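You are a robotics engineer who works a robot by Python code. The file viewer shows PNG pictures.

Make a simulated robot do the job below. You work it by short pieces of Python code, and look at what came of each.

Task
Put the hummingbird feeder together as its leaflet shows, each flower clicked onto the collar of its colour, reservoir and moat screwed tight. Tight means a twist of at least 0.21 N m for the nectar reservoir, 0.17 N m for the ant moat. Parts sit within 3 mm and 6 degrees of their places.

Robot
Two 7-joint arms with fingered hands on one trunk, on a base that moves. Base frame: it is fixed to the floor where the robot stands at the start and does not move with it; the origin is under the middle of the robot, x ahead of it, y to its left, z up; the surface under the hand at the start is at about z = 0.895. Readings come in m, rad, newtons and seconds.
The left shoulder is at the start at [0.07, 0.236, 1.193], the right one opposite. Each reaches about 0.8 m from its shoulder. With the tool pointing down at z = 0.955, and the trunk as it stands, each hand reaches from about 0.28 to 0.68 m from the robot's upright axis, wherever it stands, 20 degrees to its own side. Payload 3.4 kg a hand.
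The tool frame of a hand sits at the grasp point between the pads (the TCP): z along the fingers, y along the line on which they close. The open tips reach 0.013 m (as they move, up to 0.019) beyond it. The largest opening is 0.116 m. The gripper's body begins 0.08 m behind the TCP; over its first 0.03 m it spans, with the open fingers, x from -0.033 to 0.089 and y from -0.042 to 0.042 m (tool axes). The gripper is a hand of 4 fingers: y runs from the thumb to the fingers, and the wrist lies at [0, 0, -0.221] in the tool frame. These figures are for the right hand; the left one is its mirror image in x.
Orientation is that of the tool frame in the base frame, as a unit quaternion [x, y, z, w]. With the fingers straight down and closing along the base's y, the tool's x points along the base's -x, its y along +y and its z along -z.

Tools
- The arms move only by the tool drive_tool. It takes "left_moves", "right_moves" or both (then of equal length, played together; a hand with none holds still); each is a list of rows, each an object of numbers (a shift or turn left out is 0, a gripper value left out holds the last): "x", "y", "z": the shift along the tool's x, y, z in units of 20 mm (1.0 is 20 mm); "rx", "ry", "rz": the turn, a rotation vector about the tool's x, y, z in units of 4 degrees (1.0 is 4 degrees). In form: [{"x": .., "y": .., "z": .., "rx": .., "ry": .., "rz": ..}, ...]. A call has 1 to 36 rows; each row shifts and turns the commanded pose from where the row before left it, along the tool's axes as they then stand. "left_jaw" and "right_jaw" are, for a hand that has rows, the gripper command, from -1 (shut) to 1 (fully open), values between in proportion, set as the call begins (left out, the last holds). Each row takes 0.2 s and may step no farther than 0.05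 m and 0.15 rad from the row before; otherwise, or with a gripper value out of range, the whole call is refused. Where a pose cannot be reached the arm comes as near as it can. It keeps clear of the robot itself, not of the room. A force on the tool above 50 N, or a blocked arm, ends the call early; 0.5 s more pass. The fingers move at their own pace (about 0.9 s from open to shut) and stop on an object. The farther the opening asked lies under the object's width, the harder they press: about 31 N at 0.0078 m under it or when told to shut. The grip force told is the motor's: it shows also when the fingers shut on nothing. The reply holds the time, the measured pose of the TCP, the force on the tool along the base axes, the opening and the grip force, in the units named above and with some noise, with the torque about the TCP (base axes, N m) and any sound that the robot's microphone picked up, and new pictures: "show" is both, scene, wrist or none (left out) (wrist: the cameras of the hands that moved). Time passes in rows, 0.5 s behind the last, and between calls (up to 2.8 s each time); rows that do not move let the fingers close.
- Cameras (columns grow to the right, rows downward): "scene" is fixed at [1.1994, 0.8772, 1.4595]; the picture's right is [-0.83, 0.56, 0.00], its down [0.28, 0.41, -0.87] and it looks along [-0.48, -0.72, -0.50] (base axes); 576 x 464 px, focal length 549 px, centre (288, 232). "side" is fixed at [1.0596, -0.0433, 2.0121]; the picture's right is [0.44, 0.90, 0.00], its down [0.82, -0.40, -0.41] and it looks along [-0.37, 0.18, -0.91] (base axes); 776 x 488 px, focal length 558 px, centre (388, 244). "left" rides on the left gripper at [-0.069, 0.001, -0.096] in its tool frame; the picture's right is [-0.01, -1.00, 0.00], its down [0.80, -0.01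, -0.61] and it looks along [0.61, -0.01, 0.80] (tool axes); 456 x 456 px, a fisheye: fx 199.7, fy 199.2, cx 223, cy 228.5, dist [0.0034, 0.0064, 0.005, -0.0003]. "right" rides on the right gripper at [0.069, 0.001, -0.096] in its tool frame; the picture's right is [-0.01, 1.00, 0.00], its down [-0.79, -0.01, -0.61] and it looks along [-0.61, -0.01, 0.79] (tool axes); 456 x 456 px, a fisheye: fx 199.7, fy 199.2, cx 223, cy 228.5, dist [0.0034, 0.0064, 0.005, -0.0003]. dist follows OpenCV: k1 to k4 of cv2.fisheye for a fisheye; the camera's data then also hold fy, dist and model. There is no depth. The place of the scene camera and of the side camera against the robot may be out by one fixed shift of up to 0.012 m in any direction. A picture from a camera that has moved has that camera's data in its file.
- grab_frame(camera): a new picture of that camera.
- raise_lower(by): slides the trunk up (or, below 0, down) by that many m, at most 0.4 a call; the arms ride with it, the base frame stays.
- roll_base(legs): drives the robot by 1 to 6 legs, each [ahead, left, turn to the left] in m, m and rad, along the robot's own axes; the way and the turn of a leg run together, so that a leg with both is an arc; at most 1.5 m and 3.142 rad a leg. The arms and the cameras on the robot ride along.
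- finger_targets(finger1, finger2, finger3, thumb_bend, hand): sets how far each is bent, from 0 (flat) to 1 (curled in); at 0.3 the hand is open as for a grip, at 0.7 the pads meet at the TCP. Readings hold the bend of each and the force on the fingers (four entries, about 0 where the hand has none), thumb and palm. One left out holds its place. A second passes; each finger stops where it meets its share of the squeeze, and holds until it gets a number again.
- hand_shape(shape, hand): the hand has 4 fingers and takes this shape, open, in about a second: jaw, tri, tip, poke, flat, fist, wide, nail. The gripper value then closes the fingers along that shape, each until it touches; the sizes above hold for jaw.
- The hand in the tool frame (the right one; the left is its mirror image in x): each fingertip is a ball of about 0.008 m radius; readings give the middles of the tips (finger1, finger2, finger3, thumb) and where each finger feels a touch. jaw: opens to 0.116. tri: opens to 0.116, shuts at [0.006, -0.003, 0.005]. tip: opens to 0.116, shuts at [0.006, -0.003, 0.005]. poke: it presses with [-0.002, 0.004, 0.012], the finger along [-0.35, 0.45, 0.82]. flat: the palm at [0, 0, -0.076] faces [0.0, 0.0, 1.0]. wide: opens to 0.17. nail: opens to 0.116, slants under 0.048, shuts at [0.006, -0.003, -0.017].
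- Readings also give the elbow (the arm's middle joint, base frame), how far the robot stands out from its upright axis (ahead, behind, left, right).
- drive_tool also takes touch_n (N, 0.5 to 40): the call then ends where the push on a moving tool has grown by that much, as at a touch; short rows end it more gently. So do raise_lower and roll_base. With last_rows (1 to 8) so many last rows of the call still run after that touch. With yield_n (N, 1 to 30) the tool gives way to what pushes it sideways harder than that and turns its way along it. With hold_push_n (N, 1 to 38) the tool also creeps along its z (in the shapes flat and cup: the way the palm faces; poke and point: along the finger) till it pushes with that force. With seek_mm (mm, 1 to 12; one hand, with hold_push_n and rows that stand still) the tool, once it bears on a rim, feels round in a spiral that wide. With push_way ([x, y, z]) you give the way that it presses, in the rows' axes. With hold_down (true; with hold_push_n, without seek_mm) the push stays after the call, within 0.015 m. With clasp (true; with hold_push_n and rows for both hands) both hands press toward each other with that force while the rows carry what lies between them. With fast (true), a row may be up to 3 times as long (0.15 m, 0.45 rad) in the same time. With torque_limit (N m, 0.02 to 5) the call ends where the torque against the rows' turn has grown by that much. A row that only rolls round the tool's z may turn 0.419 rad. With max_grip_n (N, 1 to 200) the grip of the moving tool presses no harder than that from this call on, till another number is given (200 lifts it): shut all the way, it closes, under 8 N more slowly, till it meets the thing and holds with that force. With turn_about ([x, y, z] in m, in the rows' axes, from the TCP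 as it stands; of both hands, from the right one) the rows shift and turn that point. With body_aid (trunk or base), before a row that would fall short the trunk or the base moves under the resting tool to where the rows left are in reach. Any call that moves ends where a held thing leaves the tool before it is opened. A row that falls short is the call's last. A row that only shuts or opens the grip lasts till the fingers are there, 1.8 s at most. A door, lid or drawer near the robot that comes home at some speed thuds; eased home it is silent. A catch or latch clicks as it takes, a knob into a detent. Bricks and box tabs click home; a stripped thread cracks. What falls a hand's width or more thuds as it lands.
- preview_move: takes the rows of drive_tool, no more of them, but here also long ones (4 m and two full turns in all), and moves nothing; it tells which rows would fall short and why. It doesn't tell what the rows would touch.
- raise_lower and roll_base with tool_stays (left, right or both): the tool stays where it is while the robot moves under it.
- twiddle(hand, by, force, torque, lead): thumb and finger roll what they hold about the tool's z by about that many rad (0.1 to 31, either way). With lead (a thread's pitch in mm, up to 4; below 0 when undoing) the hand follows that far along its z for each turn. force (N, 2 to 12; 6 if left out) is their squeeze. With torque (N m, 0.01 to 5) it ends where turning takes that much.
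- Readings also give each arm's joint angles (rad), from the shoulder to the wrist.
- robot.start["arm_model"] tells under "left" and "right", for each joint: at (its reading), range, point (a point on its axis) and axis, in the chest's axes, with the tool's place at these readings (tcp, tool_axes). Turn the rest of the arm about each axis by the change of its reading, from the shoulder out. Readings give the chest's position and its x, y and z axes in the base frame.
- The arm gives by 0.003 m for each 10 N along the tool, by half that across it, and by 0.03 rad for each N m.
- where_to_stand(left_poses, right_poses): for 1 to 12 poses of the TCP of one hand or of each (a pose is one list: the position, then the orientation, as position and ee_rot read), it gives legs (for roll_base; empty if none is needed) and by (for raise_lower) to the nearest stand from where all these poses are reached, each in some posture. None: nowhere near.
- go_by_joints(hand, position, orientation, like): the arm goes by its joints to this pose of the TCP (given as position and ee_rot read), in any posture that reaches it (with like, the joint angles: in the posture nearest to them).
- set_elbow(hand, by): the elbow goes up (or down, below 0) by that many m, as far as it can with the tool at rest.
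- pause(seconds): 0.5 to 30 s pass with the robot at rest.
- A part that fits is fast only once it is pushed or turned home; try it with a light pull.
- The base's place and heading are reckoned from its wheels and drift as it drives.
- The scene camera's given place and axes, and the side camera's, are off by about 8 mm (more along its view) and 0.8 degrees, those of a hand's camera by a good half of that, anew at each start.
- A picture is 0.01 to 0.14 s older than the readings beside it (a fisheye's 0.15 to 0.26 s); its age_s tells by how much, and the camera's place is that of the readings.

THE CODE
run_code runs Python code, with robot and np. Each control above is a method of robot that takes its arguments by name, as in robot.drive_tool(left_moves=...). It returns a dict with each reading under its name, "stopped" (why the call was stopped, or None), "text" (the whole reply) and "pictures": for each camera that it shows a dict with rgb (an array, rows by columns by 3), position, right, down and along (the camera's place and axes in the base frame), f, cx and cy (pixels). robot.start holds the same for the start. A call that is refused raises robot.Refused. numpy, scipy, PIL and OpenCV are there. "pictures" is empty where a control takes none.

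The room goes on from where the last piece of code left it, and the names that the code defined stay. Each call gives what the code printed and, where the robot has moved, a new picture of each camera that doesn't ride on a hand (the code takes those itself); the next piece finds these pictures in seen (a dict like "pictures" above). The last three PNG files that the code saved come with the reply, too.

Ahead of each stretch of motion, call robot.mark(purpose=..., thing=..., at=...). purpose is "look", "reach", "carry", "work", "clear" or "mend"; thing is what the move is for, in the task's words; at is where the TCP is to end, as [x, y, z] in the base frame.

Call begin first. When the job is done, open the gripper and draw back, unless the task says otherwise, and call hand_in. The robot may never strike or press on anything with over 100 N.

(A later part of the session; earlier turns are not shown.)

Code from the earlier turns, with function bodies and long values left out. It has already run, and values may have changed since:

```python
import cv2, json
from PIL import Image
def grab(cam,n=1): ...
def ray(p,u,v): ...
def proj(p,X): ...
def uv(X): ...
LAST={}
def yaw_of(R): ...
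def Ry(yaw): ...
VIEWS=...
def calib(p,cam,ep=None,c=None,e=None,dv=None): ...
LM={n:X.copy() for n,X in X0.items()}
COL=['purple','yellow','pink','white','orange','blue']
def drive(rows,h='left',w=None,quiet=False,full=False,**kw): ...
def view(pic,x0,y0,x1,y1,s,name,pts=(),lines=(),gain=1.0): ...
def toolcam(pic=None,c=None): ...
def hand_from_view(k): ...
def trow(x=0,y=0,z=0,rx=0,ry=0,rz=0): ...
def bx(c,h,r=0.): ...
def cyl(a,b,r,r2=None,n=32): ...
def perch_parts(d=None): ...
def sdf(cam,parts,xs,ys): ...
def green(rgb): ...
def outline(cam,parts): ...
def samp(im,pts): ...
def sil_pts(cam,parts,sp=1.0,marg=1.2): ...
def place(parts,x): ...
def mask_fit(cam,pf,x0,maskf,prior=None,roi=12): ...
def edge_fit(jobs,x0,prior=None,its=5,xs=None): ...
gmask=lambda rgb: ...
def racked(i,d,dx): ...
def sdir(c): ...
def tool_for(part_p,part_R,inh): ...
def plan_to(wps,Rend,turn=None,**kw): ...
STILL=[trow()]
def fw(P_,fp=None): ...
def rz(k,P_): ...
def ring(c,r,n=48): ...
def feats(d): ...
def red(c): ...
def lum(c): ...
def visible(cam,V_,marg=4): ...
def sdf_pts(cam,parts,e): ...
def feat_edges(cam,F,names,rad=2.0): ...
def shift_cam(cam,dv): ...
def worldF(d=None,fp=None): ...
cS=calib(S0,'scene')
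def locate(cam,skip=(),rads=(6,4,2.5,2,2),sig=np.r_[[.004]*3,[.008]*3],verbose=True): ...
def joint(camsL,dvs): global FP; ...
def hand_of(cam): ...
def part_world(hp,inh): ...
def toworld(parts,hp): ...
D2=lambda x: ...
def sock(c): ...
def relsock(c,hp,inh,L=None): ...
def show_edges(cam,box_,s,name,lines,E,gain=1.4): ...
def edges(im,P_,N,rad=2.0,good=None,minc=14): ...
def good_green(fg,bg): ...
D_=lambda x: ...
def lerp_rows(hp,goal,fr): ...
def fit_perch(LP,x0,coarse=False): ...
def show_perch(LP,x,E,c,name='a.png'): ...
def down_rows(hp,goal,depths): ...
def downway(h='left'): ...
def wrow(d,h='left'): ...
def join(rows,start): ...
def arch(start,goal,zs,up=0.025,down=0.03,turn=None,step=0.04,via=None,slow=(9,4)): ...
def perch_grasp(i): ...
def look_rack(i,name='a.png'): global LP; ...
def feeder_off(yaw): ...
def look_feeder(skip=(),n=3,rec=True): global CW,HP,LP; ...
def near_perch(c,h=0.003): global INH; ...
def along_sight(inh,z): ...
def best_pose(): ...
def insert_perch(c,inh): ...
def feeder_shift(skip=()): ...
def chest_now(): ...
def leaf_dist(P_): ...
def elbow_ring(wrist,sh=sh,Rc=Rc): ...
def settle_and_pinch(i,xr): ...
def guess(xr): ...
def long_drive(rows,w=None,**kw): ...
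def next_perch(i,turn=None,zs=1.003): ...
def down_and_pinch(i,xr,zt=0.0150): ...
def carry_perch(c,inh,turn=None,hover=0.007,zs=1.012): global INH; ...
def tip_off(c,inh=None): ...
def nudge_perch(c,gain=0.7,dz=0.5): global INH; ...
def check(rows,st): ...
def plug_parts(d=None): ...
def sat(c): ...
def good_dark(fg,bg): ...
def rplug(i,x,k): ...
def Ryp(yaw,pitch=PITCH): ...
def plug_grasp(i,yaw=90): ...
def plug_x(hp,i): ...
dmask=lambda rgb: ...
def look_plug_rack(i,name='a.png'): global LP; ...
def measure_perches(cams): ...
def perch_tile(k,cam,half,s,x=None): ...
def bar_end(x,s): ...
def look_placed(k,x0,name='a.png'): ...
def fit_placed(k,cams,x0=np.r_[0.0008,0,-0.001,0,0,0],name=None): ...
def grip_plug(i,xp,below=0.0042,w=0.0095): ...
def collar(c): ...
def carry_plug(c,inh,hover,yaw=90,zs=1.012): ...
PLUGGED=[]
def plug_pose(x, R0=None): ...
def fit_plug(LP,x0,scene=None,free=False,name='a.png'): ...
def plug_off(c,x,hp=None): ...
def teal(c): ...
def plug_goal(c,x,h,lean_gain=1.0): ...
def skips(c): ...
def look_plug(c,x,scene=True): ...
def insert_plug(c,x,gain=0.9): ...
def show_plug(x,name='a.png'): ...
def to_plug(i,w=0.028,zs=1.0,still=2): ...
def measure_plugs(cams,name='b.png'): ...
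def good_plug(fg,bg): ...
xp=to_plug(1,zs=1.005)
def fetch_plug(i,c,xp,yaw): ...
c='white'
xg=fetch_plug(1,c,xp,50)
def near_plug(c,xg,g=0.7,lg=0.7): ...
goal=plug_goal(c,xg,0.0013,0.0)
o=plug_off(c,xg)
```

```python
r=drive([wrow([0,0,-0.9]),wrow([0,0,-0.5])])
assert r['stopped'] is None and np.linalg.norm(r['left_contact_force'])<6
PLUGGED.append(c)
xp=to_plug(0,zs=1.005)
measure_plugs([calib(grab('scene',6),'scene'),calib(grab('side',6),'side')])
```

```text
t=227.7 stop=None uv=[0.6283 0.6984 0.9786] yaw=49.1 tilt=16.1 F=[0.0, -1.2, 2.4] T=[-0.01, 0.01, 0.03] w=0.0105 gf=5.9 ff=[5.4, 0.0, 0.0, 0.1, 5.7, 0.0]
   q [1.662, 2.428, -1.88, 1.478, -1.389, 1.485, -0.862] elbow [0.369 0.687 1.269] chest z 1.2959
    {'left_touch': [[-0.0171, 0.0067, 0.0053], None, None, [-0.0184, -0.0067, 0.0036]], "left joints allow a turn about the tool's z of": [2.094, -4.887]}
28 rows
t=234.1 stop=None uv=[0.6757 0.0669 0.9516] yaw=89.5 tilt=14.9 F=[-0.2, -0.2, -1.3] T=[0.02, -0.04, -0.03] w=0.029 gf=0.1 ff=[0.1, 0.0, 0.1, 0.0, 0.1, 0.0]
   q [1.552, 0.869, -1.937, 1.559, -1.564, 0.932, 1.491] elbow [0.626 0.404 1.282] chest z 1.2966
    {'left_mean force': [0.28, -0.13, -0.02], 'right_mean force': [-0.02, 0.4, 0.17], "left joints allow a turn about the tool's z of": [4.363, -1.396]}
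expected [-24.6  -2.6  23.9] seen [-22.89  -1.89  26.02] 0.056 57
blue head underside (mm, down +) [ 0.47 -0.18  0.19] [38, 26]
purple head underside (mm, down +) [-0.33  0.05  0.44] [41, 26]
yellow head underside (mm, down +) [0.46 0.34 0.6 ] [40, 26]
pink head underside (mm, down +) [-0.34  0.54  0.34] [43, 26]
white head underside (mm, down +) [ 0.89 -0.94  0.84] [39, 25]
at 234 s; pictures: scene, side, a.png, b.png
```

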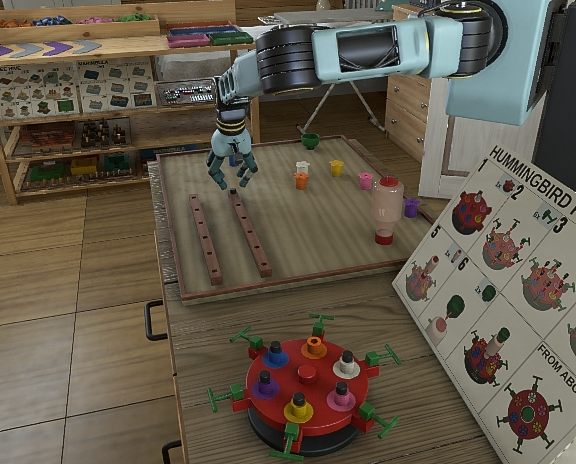

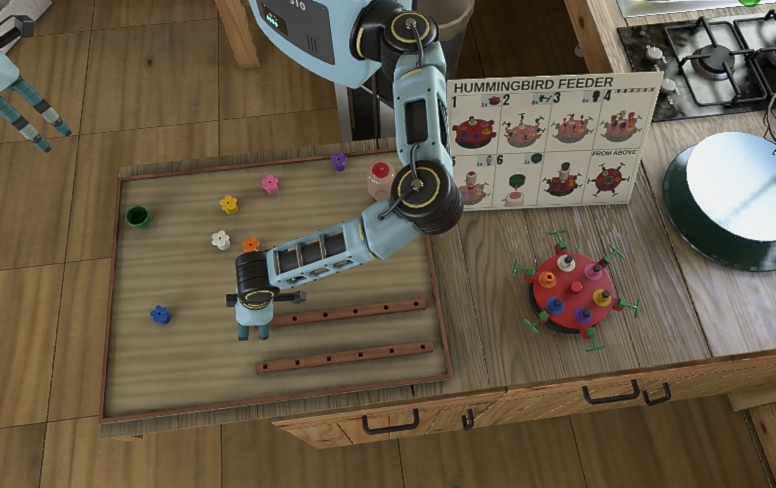

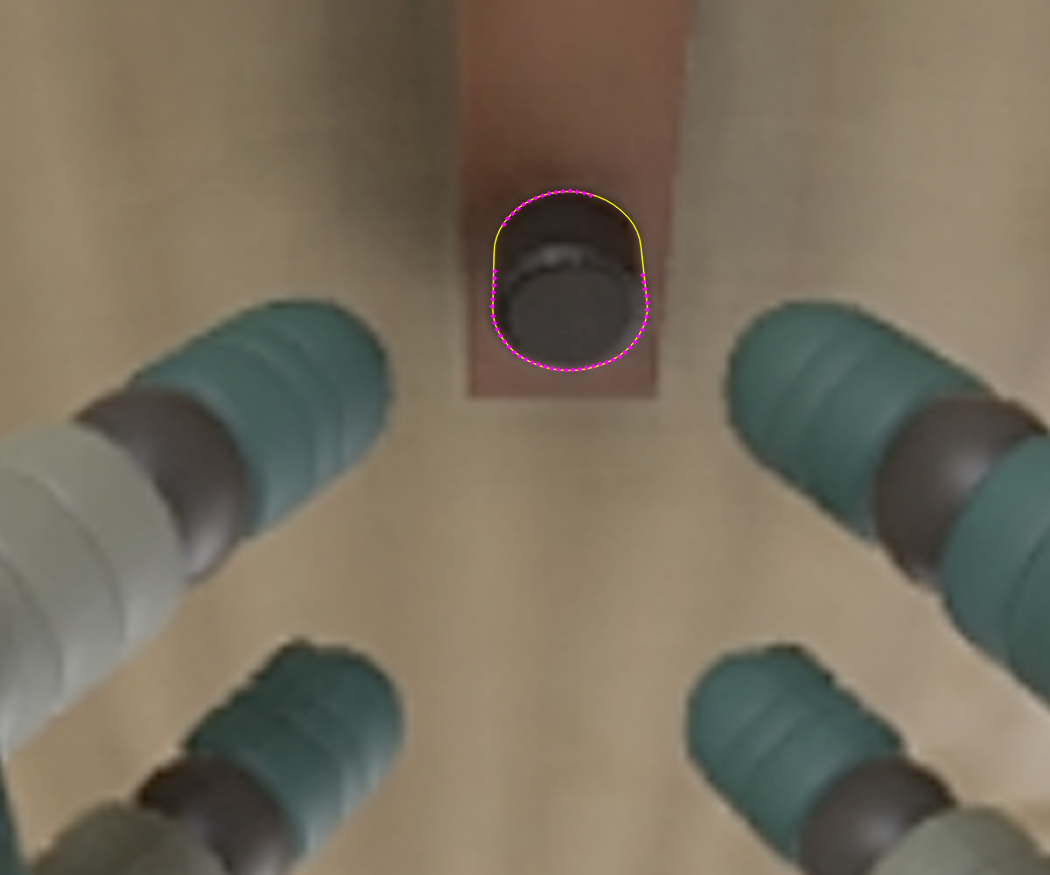

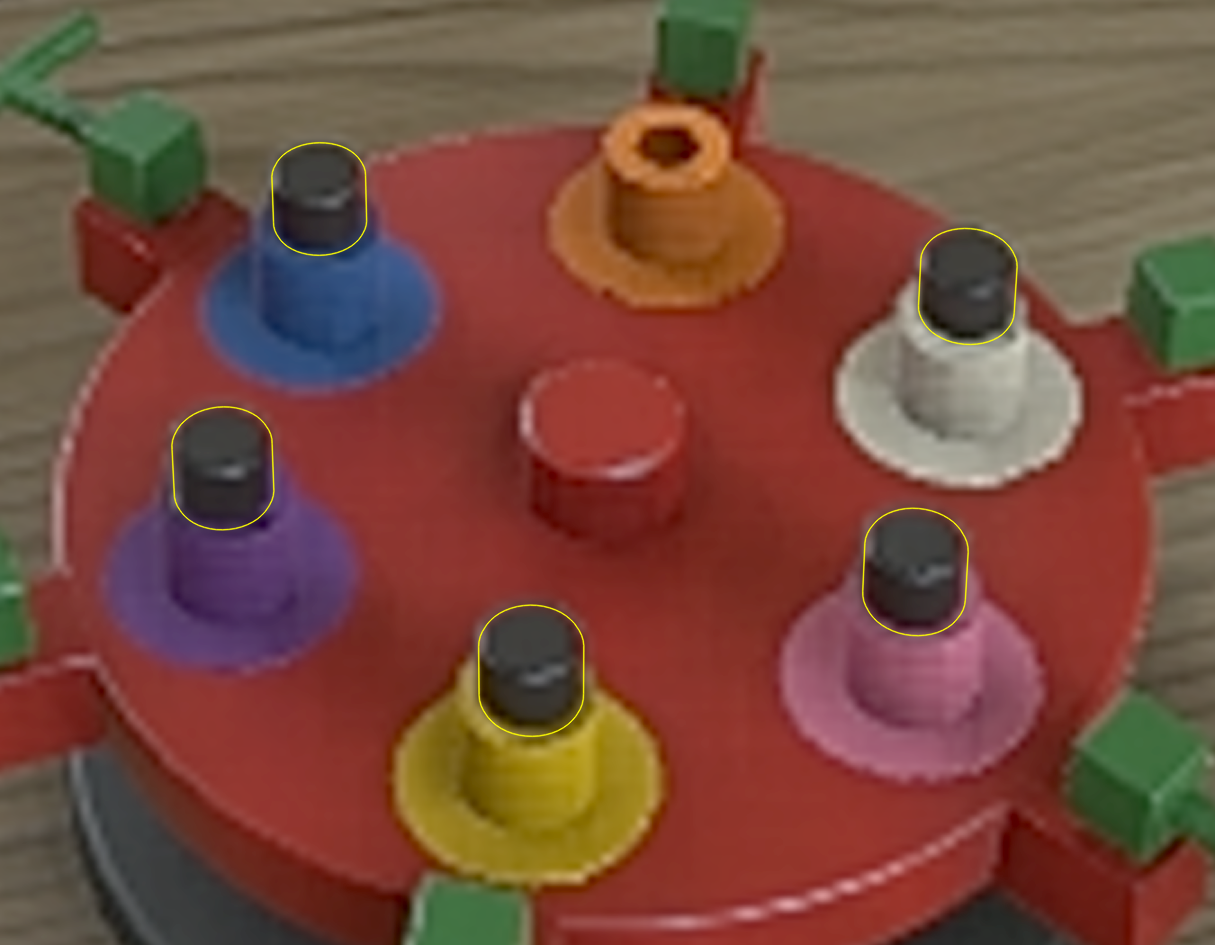

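```python
c='orange'; xg=fetch_plug(0,c,xp,65)
```

```text
t=235.1 stop=None uv=[0.677  0.0647 0.938 ] yaw=89.5 tilt=14.9 F=[-0.1, 0.3, 0.3] T=[0.01, 0.0, -0.01] w=0.029 gf=0.0 ff=[0.1, 0.1, 0.0, 0.1, 0.0, 0.1]
   q [1.518, 0.845, -1.939, 1.517, -1.567, 0.904, 1.477] elbow [0.626 0.397 1.276] chest z 1.2966
    {"left joints allow a turn about the tool's z of": [4.363, -1.396]}
t=237.0 stop=None uv=[0.6769 0.0645 0.9383] yaw=89.5 tilt=14.9 F=[0.0, -0.5, 2.1] T=[0.02, 0.03, 0.0] w=0.0094 gf=11.8 ff=[9.8, 0.1, 0.0, 0.0, 10.2, 0.1]
   q [1.518, 0.845, -1.939, 1.517, -1.567, 0.904, 1.478] elbow [0.626 0.397 1.276] chest z 1.2966
    {'left_mean force': [-0.1, -0.16, 0.79], 'left_touch': [[-0.0197, 0.0083, 0.0038], None, None, [-0.0197, -0.0074, 0.0045]], 'right_mean force': [-0.1, -0.29, 0.03], "left joints allow a turn about the tool's z of": [4.363, -1.396]}
[[-0.0187, 0.0129, 0.0043], [0.0185, 0.0054, 0.0025], [0.0194, -0.0078, 0.0026], [-0.0186, -0.0111, 0.0046]] [0.67, 0.72, 0.71, 0.67]
expected [-22.8  -1.3  10. ] seen [-21.2    0.5   10.23] 0.046 33
26 rows
t=242.3 stop=None uv=[0.6603 0.6473 0.996 ] yaw=65.1 tilt=14.9 F=[0.8, 0.0, 1.0] T=[-0.02, 0.0, 0.02] w=0.0096 gf=8.8 ff=[6.9, 0.0, 0.0, 0.1, 7.0, 0.0]
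   q [1.71, 2.382, -1.84, 1.604, -1.436, 1.497, -0.405] elbow [0.384 0.688 1.266] chest z 1.2984
    {'left_mean force': [0.3, -0.12, 0.01], 'left_touch': [[-0.0203, 0.0074, 0.0042], None, None, [-0.0198, -0.0072, 0.0037]], 'right_mean force': [-0.36, 0.17, -0.33], "left joints allow a turn about the tool's z of": [2.618, -3.491]}
seen-read mm [-0.524  -1.8364  0.311 ] deg [-0.32 -0.01  0.07] | vs picture pose [-1.1602 -1.7616 -0.2601]
plug [-22.45  -0.04   9.12] [ 0.4 -0.4] [ 0.2   0.02 -0.21] med 0.103 [41, 22] sd [0.31 0.07 0.62] [0.5 1.5]
tip from hole (ahead, side, down) mm [-1.83  1.36 -8.19] head [ -1.79   1.52 -20.17] lean deg [-0.2 -0.7]
at 242 s; pictures: scene, side, a.png
```

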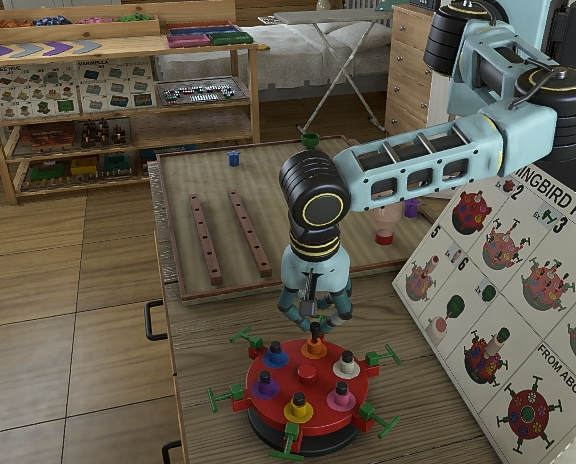

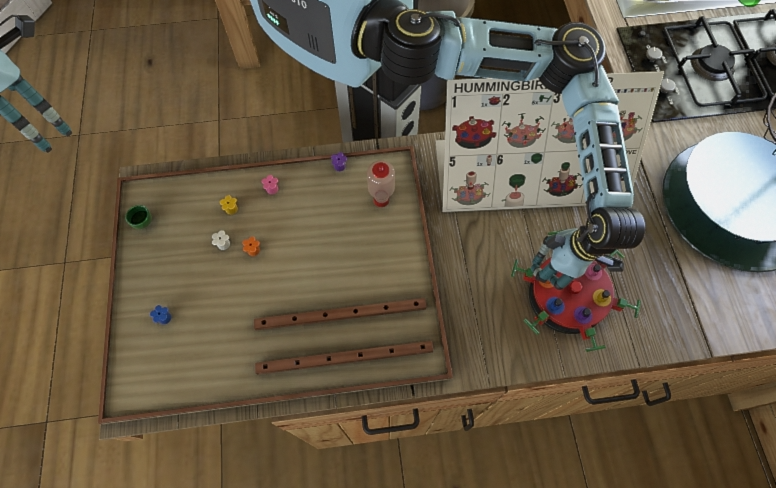

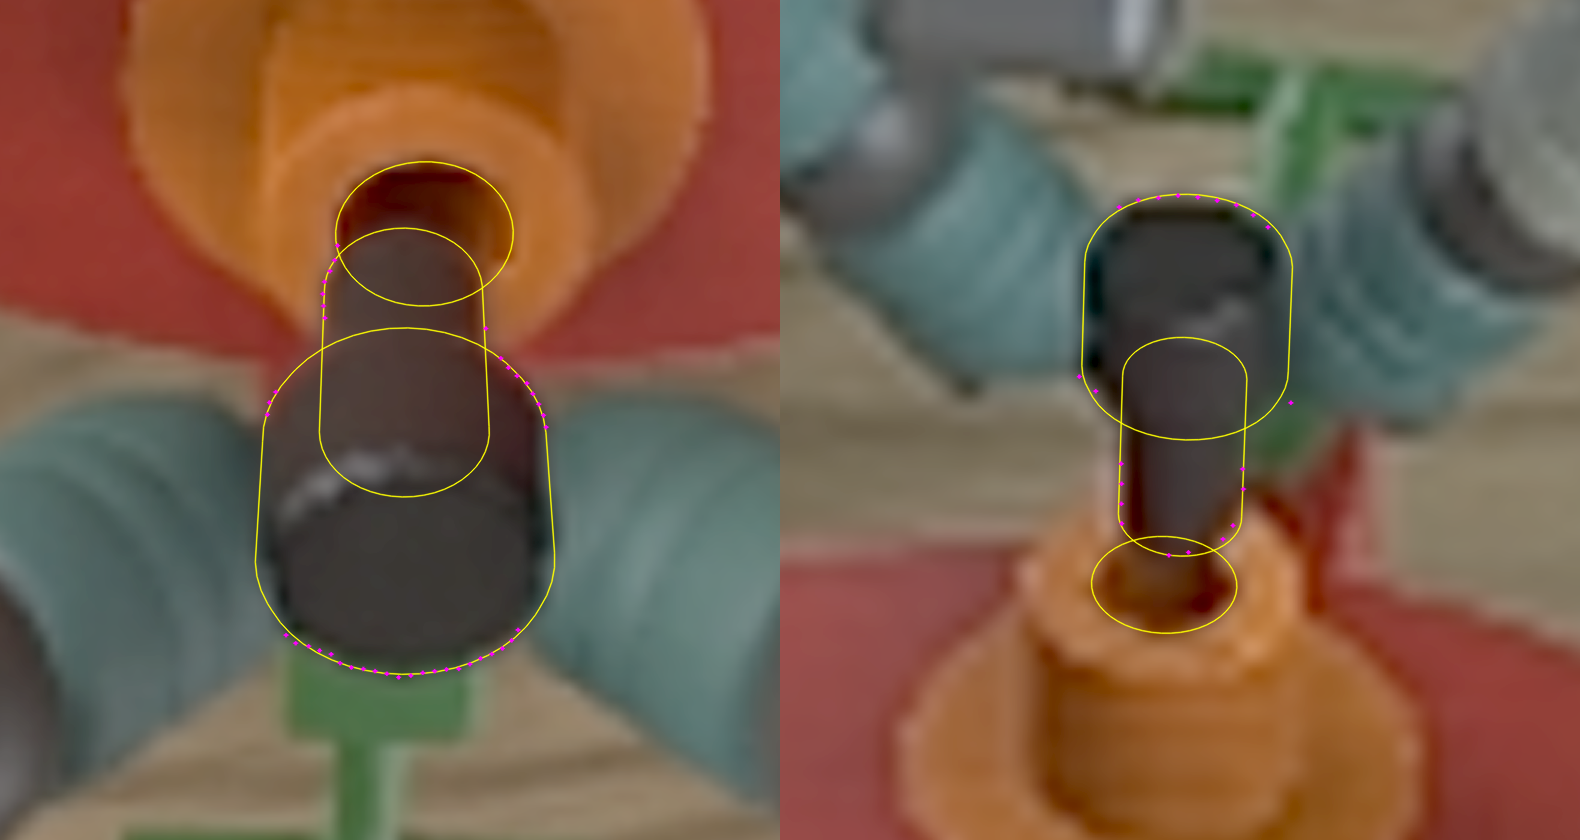

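```python
o=near_plug(c,xg,g=0.85)
if np.hypot(*o[0][:2])<1.3 and o[0][2]<-1.2:
    r=insert_plug(c,xg); show_plug(xg)
```

```text
tip from hole (ahead, side, down) mm [-1.83  1.36 -8.19] head [ -1.79   1.52 -20.17] lean deg [-0.2 -0.7]
t=243.4 stop=None uv=[0.6626 0.6443 0.9924] yaw=65.2 tilt=14.9 F=[0.1, 0.2, 0.6] T=[0.0, 0.0, -0.02] w=0.0096 gf=8.0 ff=[6.9, 0.1, 0.0, 0.0, 6.9, 0.1]
   q [1.733, 2.37, -1.857, 1.593, -1.45, 1.504, -0.398] elbow [0.386 0.688 1.263] chest z 1.298
    {'left_mean force': [0.07, 0.11, -0.12], 'left_touch': [[-0.0205, 0.0064, 0.0044], None, None, [-0.0203, -0.0074, 0.0036]], 'right_mean force': [0.12, 0.03, -0.4], "left joints allow a turn about the tool's z of": [2.618, -3.491]}
seen-read mm [-0.2094 -1.447  -0.4907] deg [-0.35 -0.03  0.14] | vs picture pose [-0.334  -1.7473 -0.2211]
tip from hole (ahead, side, down) mm [-0.69 -1.28 -2.92] head [ -0.67  -1.23 -14.9 ] lean deg [-0.1 -0.2]
at 243 s; pictures: scene, side, b.png
```

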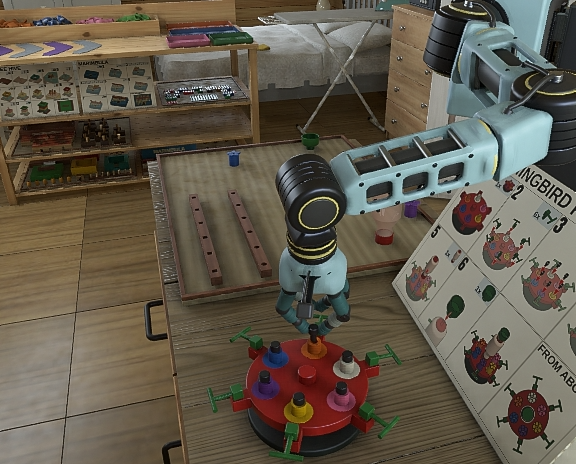

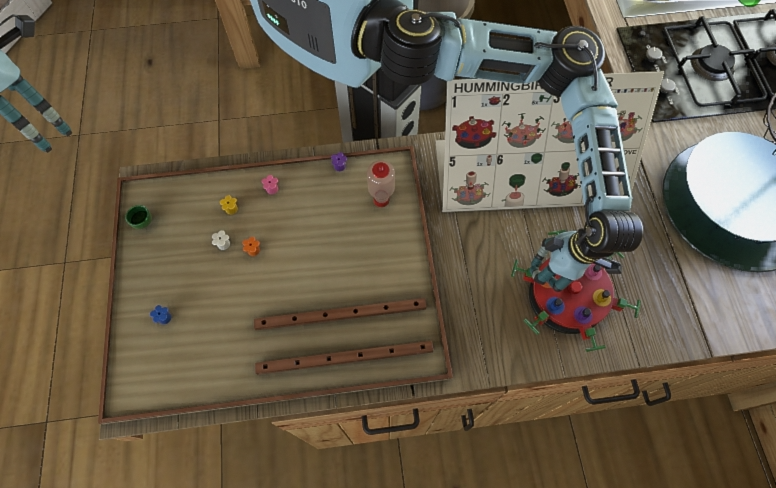

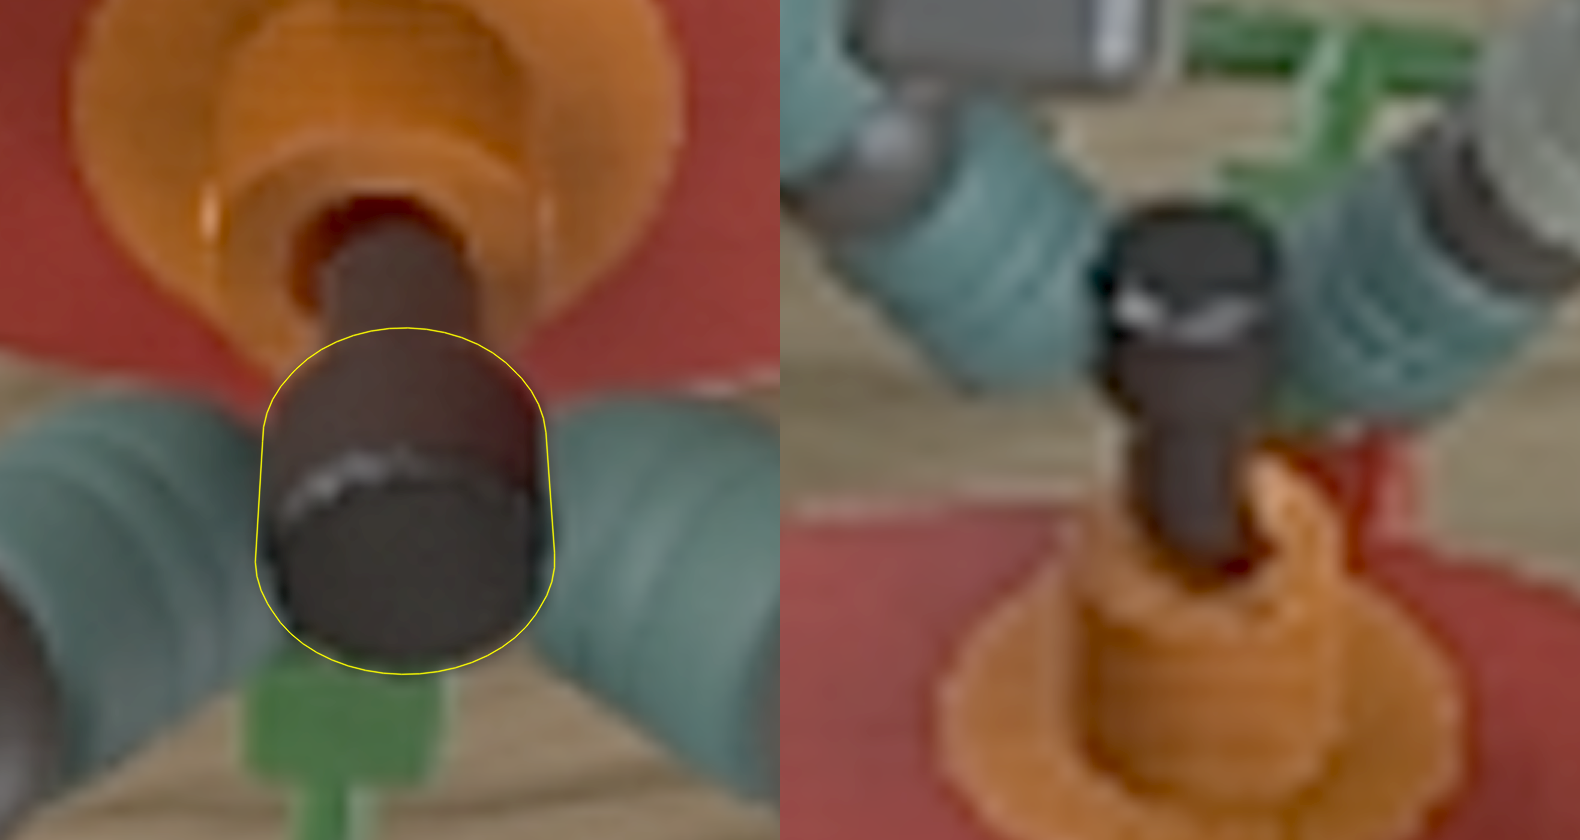

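```python
xg[0]+=0.00025; xg[2]+=0.0005
r=insert_plug(c,xg,gain=0.8); show_plug(xg)
```

```text
t=245.6 stop=None uv=[0.662  0.6456 0.9802] yaw=65.2 tilt=14.9 F=[0.4, 1.1, -1.1] T=[0.03, -0.01, -0.02] w=0.0096 gf=8.0 ff=[7.0, 0.0, 0.1, 0.0, 7.0, 0.0]
   q [1.74, 2.365, -1.895, 1.58, -1.454, 1.473, -0.408] elbow [0.387 0.687 1.261] chest z 1.298
    {'left_touch': [[-0.0202, 0.0067, 0.0043], None, None, [-0.0195, -0.0062, 0.0041]], "left joints allow a turn about the tool's z of": [2.443, -3.491]}
seen-read mm [-0.9582 -2.5961 -0.5709] deg [-0.33 -0.02  0.1 ] | vs picture pose [-1.2811 -3.1324 -0.5838]
tip from hole (ahead, side, down) mm [-0.2  -0.1   9.49] head [-0.17 -0.05 -2.49] lean deg [-0.1 -0.2]
at 246 s; pictures: scene, side, a.png
```

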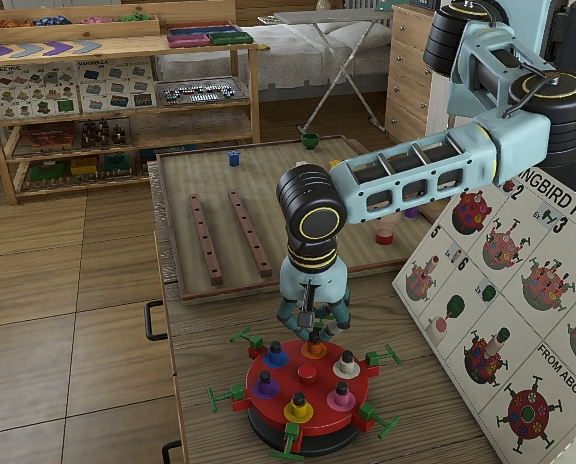

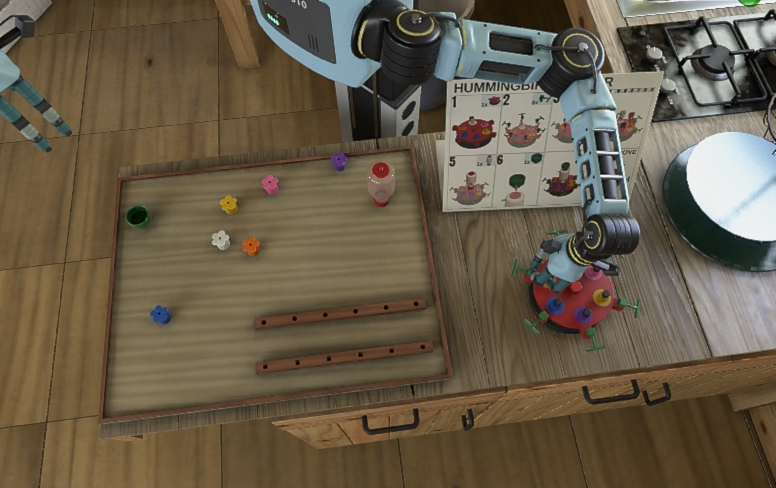

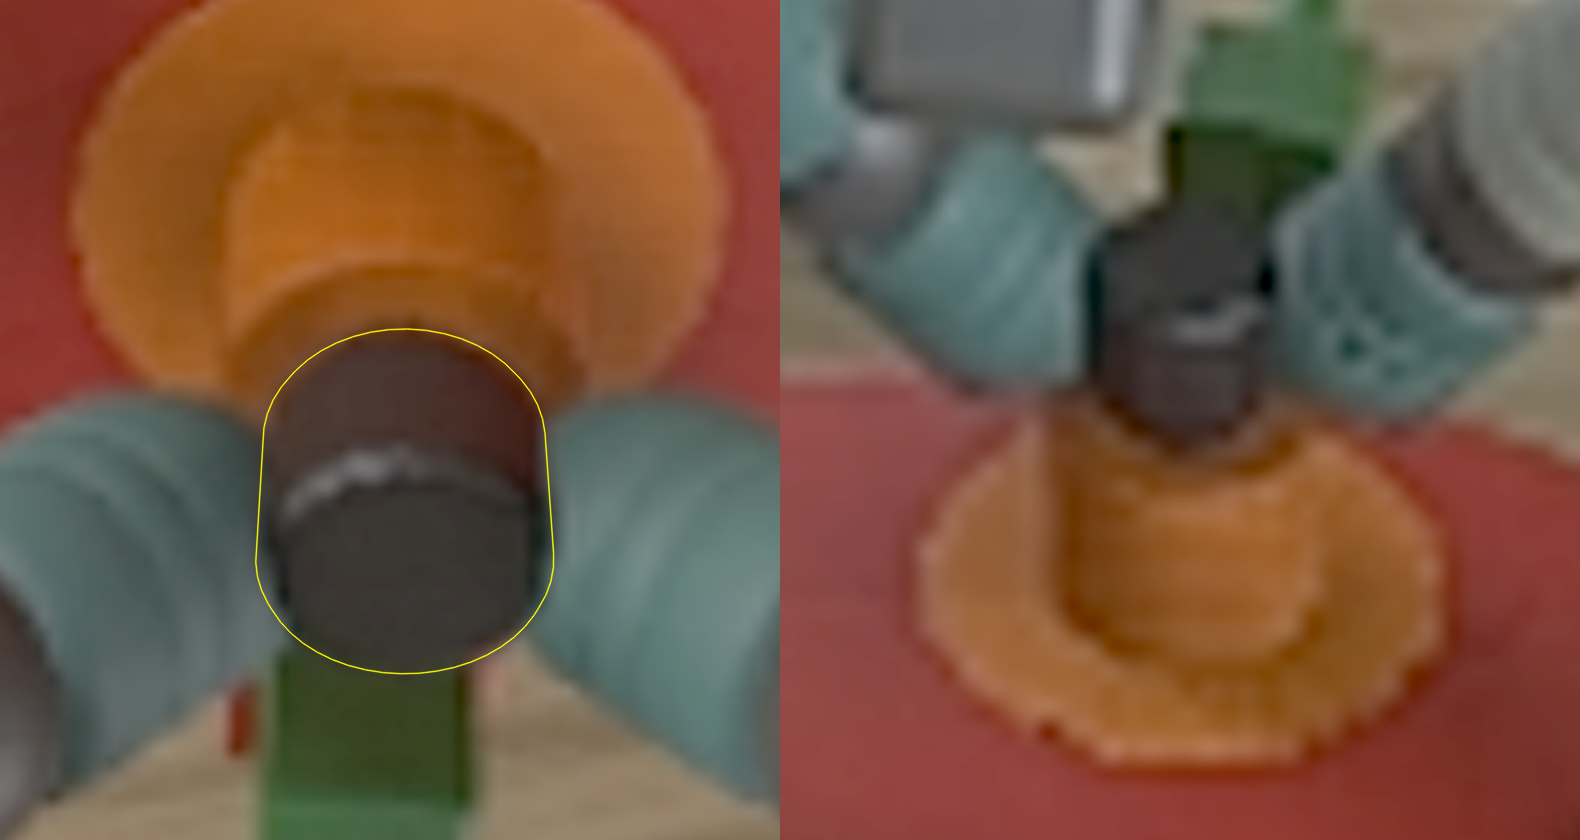

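```python
S=calib(grab('scene',16),'scene'); D=calib(grab('side',16),'side')
view(S,485,370,576,461,12,'a.png',gain=1.3)
ims=[]
for k in COL:
    P_=LM['f_'+k]; row=[]
    for cam,h in((cS,18),(D,18)):
        q=proj(cam,P_-[0,0,0.012]).round().astype(int); row.append(view(cam,q[0]-h,q[1]-h,q[0]+h,q[1]+h,8,None,gain=1.2))
    ims.append(np.vstack(row))
Image.fromarray(np.hstack(ims)).save('b.png')
print({k:uv(v).round(4) for k,v in LM.items()})
print(type(VIEWS),len(VIEWS)); 
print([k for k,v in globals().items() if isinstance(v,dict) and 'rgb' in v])
```

```text
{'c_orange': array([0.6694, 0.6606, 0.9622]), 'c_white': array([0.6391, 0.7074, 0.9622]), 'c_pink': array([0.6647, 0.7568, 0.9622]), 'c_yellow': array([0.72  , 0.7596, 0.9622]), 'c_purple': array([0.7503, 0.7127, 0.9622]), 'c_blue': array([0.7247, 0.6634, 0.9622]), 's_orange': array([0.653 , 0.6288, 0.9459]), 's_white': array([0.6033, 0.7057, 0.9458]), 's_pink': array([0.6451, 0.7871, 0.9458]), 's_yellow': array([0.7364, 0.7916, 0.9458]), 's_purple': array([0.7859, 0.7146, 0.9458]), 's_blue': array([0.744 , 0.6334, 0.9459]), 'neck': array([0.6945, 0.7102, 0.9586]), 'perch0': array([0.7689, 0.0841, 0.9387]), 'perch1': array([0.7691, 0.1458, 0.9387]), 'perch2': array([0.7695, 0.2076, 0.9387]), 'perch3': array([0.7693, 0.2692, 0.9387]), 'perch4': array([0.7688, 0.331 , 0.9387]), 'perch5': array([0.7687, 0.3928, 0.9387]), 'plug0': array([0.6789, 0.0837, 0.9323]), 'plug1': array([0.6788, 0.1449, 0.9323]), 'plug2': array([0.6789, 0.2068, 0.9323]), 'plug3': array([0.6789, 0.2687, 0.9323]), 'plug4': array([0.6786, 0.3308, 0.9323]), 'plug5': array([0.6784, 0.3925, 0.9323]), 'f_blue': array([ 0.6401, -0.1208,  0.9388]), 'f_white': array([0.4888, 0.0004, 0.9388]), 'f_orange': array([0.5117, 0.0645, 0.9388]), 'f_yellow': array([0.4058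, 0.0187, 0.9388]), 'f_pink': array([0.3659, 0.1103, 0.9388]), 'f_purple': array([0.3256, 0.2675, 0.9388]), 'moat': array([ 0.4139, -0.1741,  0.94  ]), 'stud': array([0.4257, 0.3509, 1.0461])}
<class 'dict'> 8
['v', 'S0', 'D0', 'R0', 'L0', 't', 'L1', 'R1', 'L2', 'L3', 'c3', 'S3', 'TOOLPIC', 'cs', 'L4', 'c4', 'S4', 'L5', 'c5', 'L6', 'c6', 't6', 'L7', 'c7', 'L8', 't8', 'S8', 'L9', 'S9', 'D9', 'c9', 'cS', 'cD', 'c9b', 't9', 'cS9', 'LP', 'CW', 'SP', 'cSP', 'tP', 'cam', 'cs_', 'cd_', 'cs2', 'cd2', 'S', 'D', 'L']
at 246 s; pictures: a.png, b.png
```

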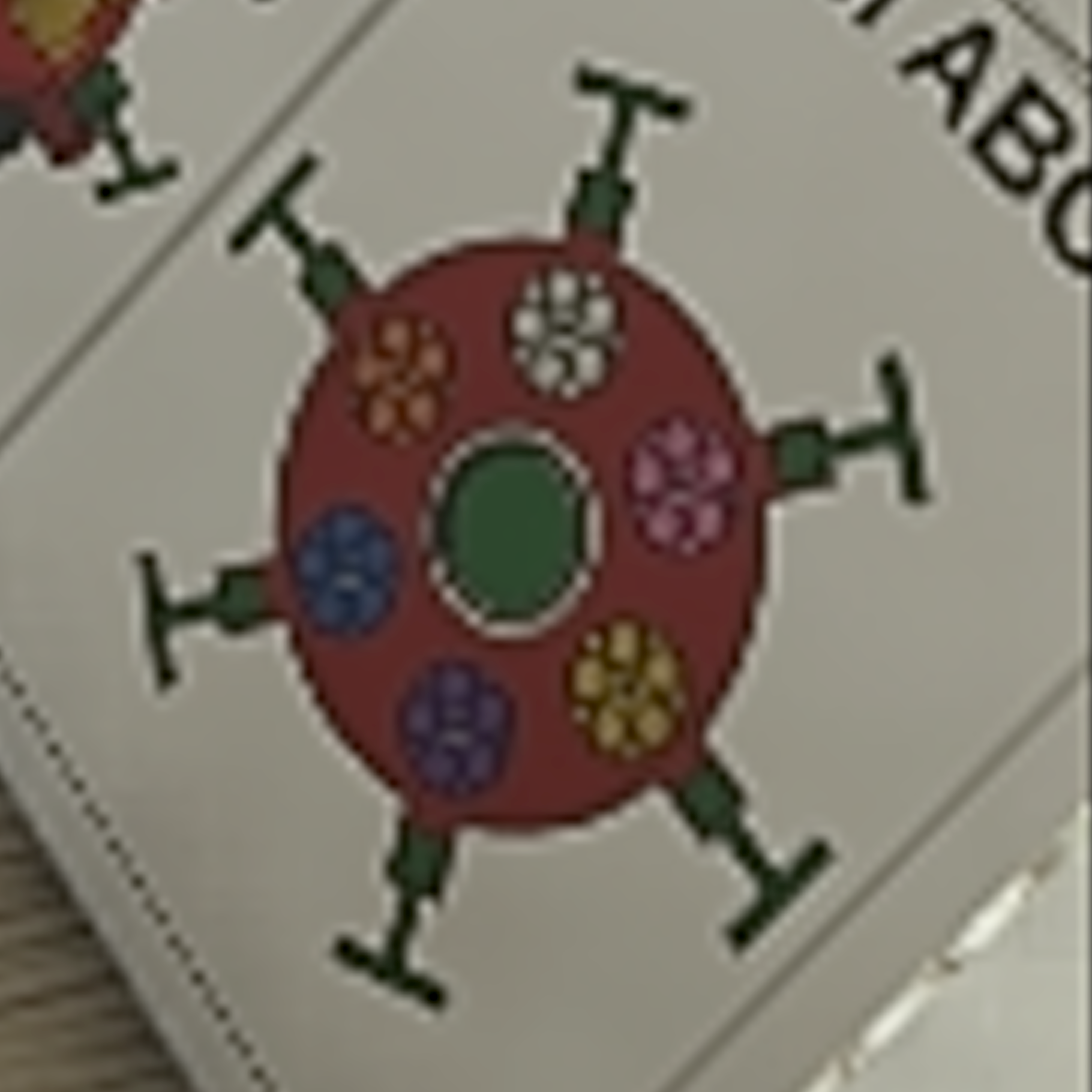

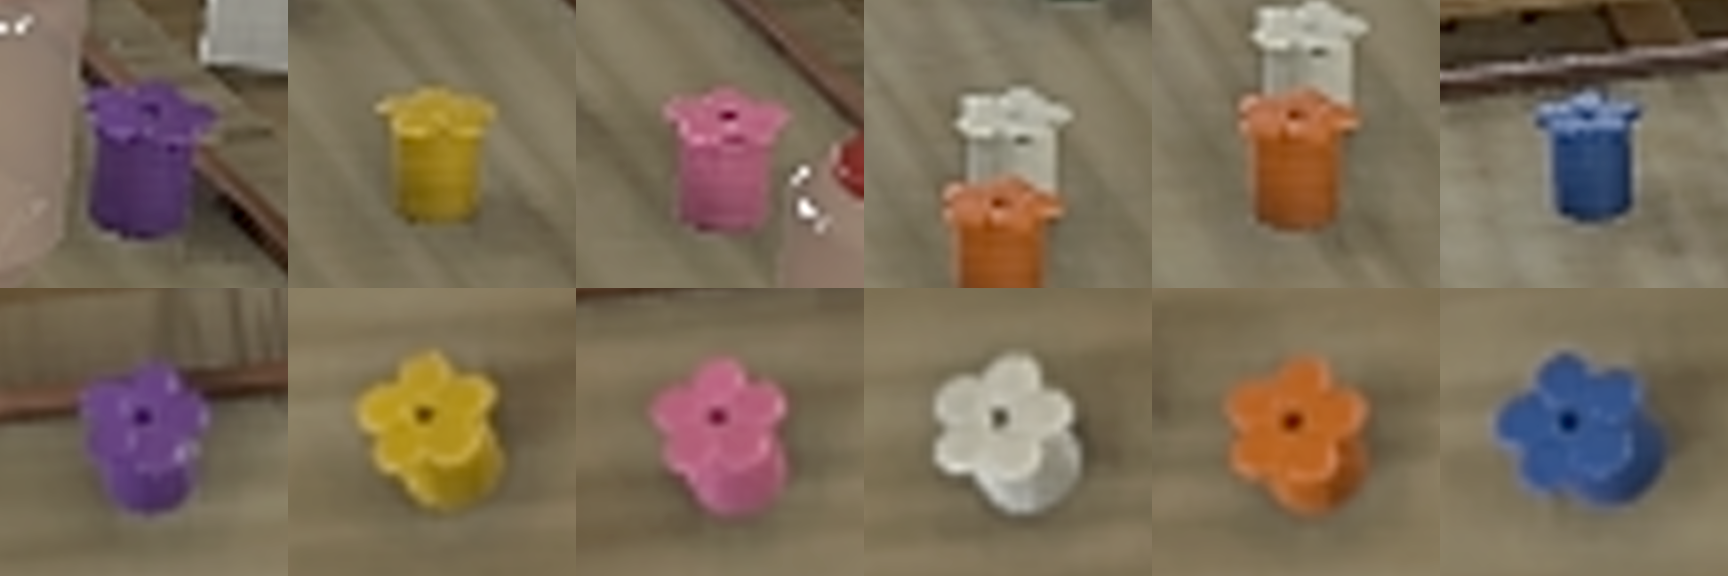

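```python
def pL(X,Y): return np.array([485+(X+.5)/12-.5,370+(Y+.5)/12-.5])
# perch bar crossings and flower centres in the leaflet's top view
bar={'white':(632,92),'pink':(903,430),'yellow':(783,893),'purple':(390,975),'blue':(157,617),'orange':(275,205)}
flw={'white':(566,331),'pink':(684,486),'yellow':(627,689),'purple':(456,728),'blue':(346,572),'orange':(400,377)}
src=[];dst=[]
Rbar=0.130
for k,c_ in enumerate(COL):
    a=np.pi/3*k
    src+=[[0.0557*np.cos(a),0.0557*np.sin(a)]]; dst+=[pL(*flw[c_])]
H,_=cv2.findHomography(np.array(src)*1000,np.array(dst))
for k,c_ in enumerate(COL):
    q=np.linalg.inv(H)@np.r_[pL(*bar[c_]),1]; q=q[:2]/q[2]; print(c_,np.hypot(*q).round(1),((np.degrees(np.arctan2(q[1],q[0]))-60*k+180)%360-180).round(1))
g=np.linspace(-80,80,961); X_,Y_=np.meshgrid(g,-g); q=np.stack([X_,Y_,X_*0+1],-1)@H.T; q=q[...,:2]/q[...,2:]
im=cv2.remap(S['rgb'],q[...,0].astype('f4'),q[...,1].astype('f4'),cv2.INTER_CUBIC); Image.fromarray(np.clip(im*1.5,0,255).astype('u1')).save('a.png')
th=np.radians(np.arange(0,360,3.))
for k,c_ in enumerate(COL):
    z=0
    for r_ in(8,9.5,11,12.5):
        P_=np.c_[55.7*np.cos(np.pi/3*k)+r_*np.cos(th),55.7*np.sin(np.pi/3*k)+r_*np.sin(th),th*0+1]@H.T; P_=P_[:,:2]/P_[:,2:]
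        v_=samp(S['rgb'],P_)@[.3,.59,.11]; z+=(v_*np.exp(5j*th)).mean()
    print(c_,'petal direction in the feeder frame',(np.degrees(np.angle(z))/5).round(1),abs(z).round(1))
t=toolcam()
def onx(u,v,x=-0.019):
    d=ray(t,u,v); d=d[1] if isinstance(d,tuple) else d
    return t['position']+d*(x-t['position'][0])/d[0]
for nm,q in dict(f_d=(189,205),f_m=(136,216),t_d=(270,202.5),t_m=(320,227.5),f_d29=(171.4,203.6),t_d29=(286.4,205)).items(): print(nm,(onx(*q)*1000).round(1))
```

```text
purple 125.1 0.4
yellow 125.2 0.8
pink 122.9 0.0
white 122.2 0.1
orange 121.2 -0.1
blue 122.6 -0.4
purple petal direction in the feeder frame -12.4 12.1
yellow petal direction in the feeder frame -11.6 46.3
pink petal direction in the feeder frame -12.7 36.1
white petal direction in the feeder frame -12.2 66.0
orange petal direction in the feeder frame -12.8 34.6
blue petal direction in the feeder frame -11.9 11.4
f_d [-19.   20.1 -13.7]
f_m [-19.   45.5 -23.7]
t_d [-19.  -21.8 -10.1]
t_m [-19.  -42.4 -31.5]
f_d29 [-19.   29.7 -12.2]
t_d29 [-19.  -30.4 -12.1]
at 246 s; pictures: a.png
```

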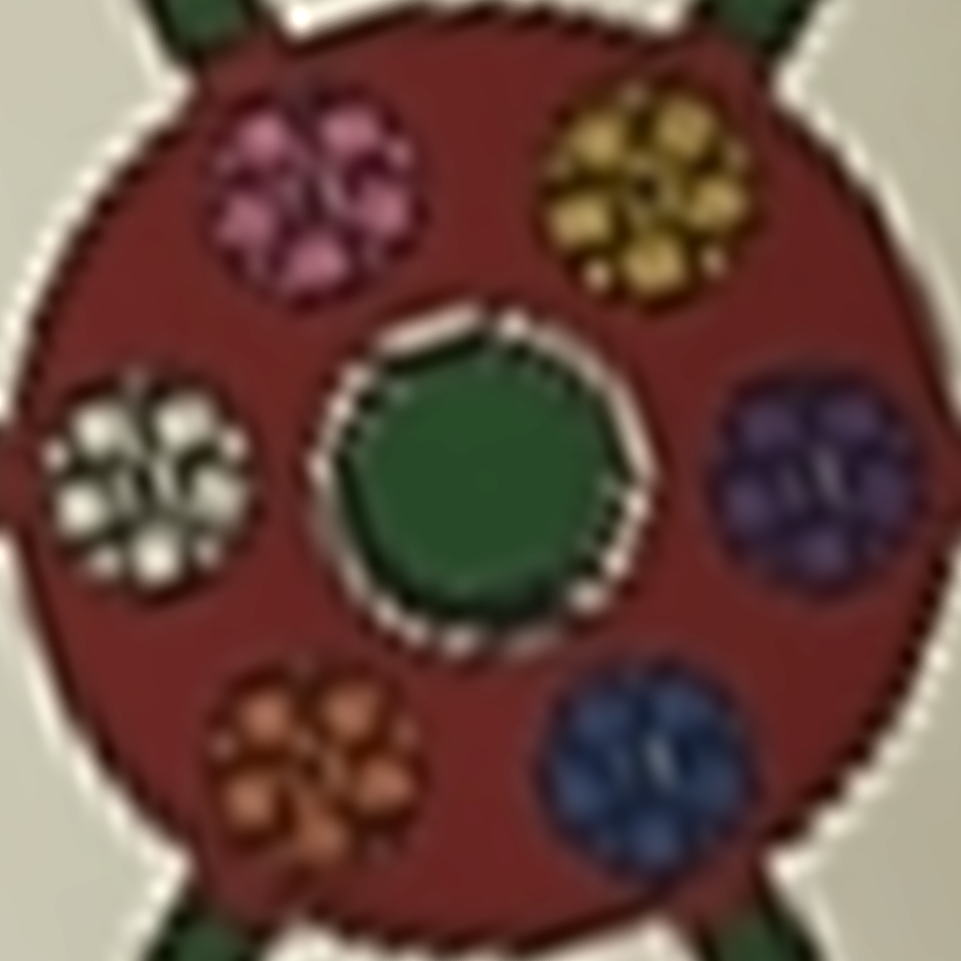

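```python
def T2W(P_): return HP[0]+HP[1].apply(np.array(P_)/1000)
ls=[]
for x_ in(-19,):
    for s in(1,-1): ls.append(T2W([[x_,s*12.5,4],[x_,s*21,-12],[x_,s*44,-28],[x_,s*30,-80]]))
q=proj(S,HP[0]).round().astype(int)
view(S,q[0]-48,q[1]-70,q[0]+52,q[1]+25,10,'a.png',lines=ls,gain=1.5)
tt=toolcam(LP); ls2=[np.array([[x_,s*12.5,4],[x_,s*21,-12],[x_,s*44,-28],[x_,s*30,-80]])/1000 for s in(1,-1) for x_ in(-19,19)]
view(tt,90,150,370,350,4,'b.png',lines=ls2,gain=1.3)
```

```text
at 246 s; pictures: a.png, b.png
```

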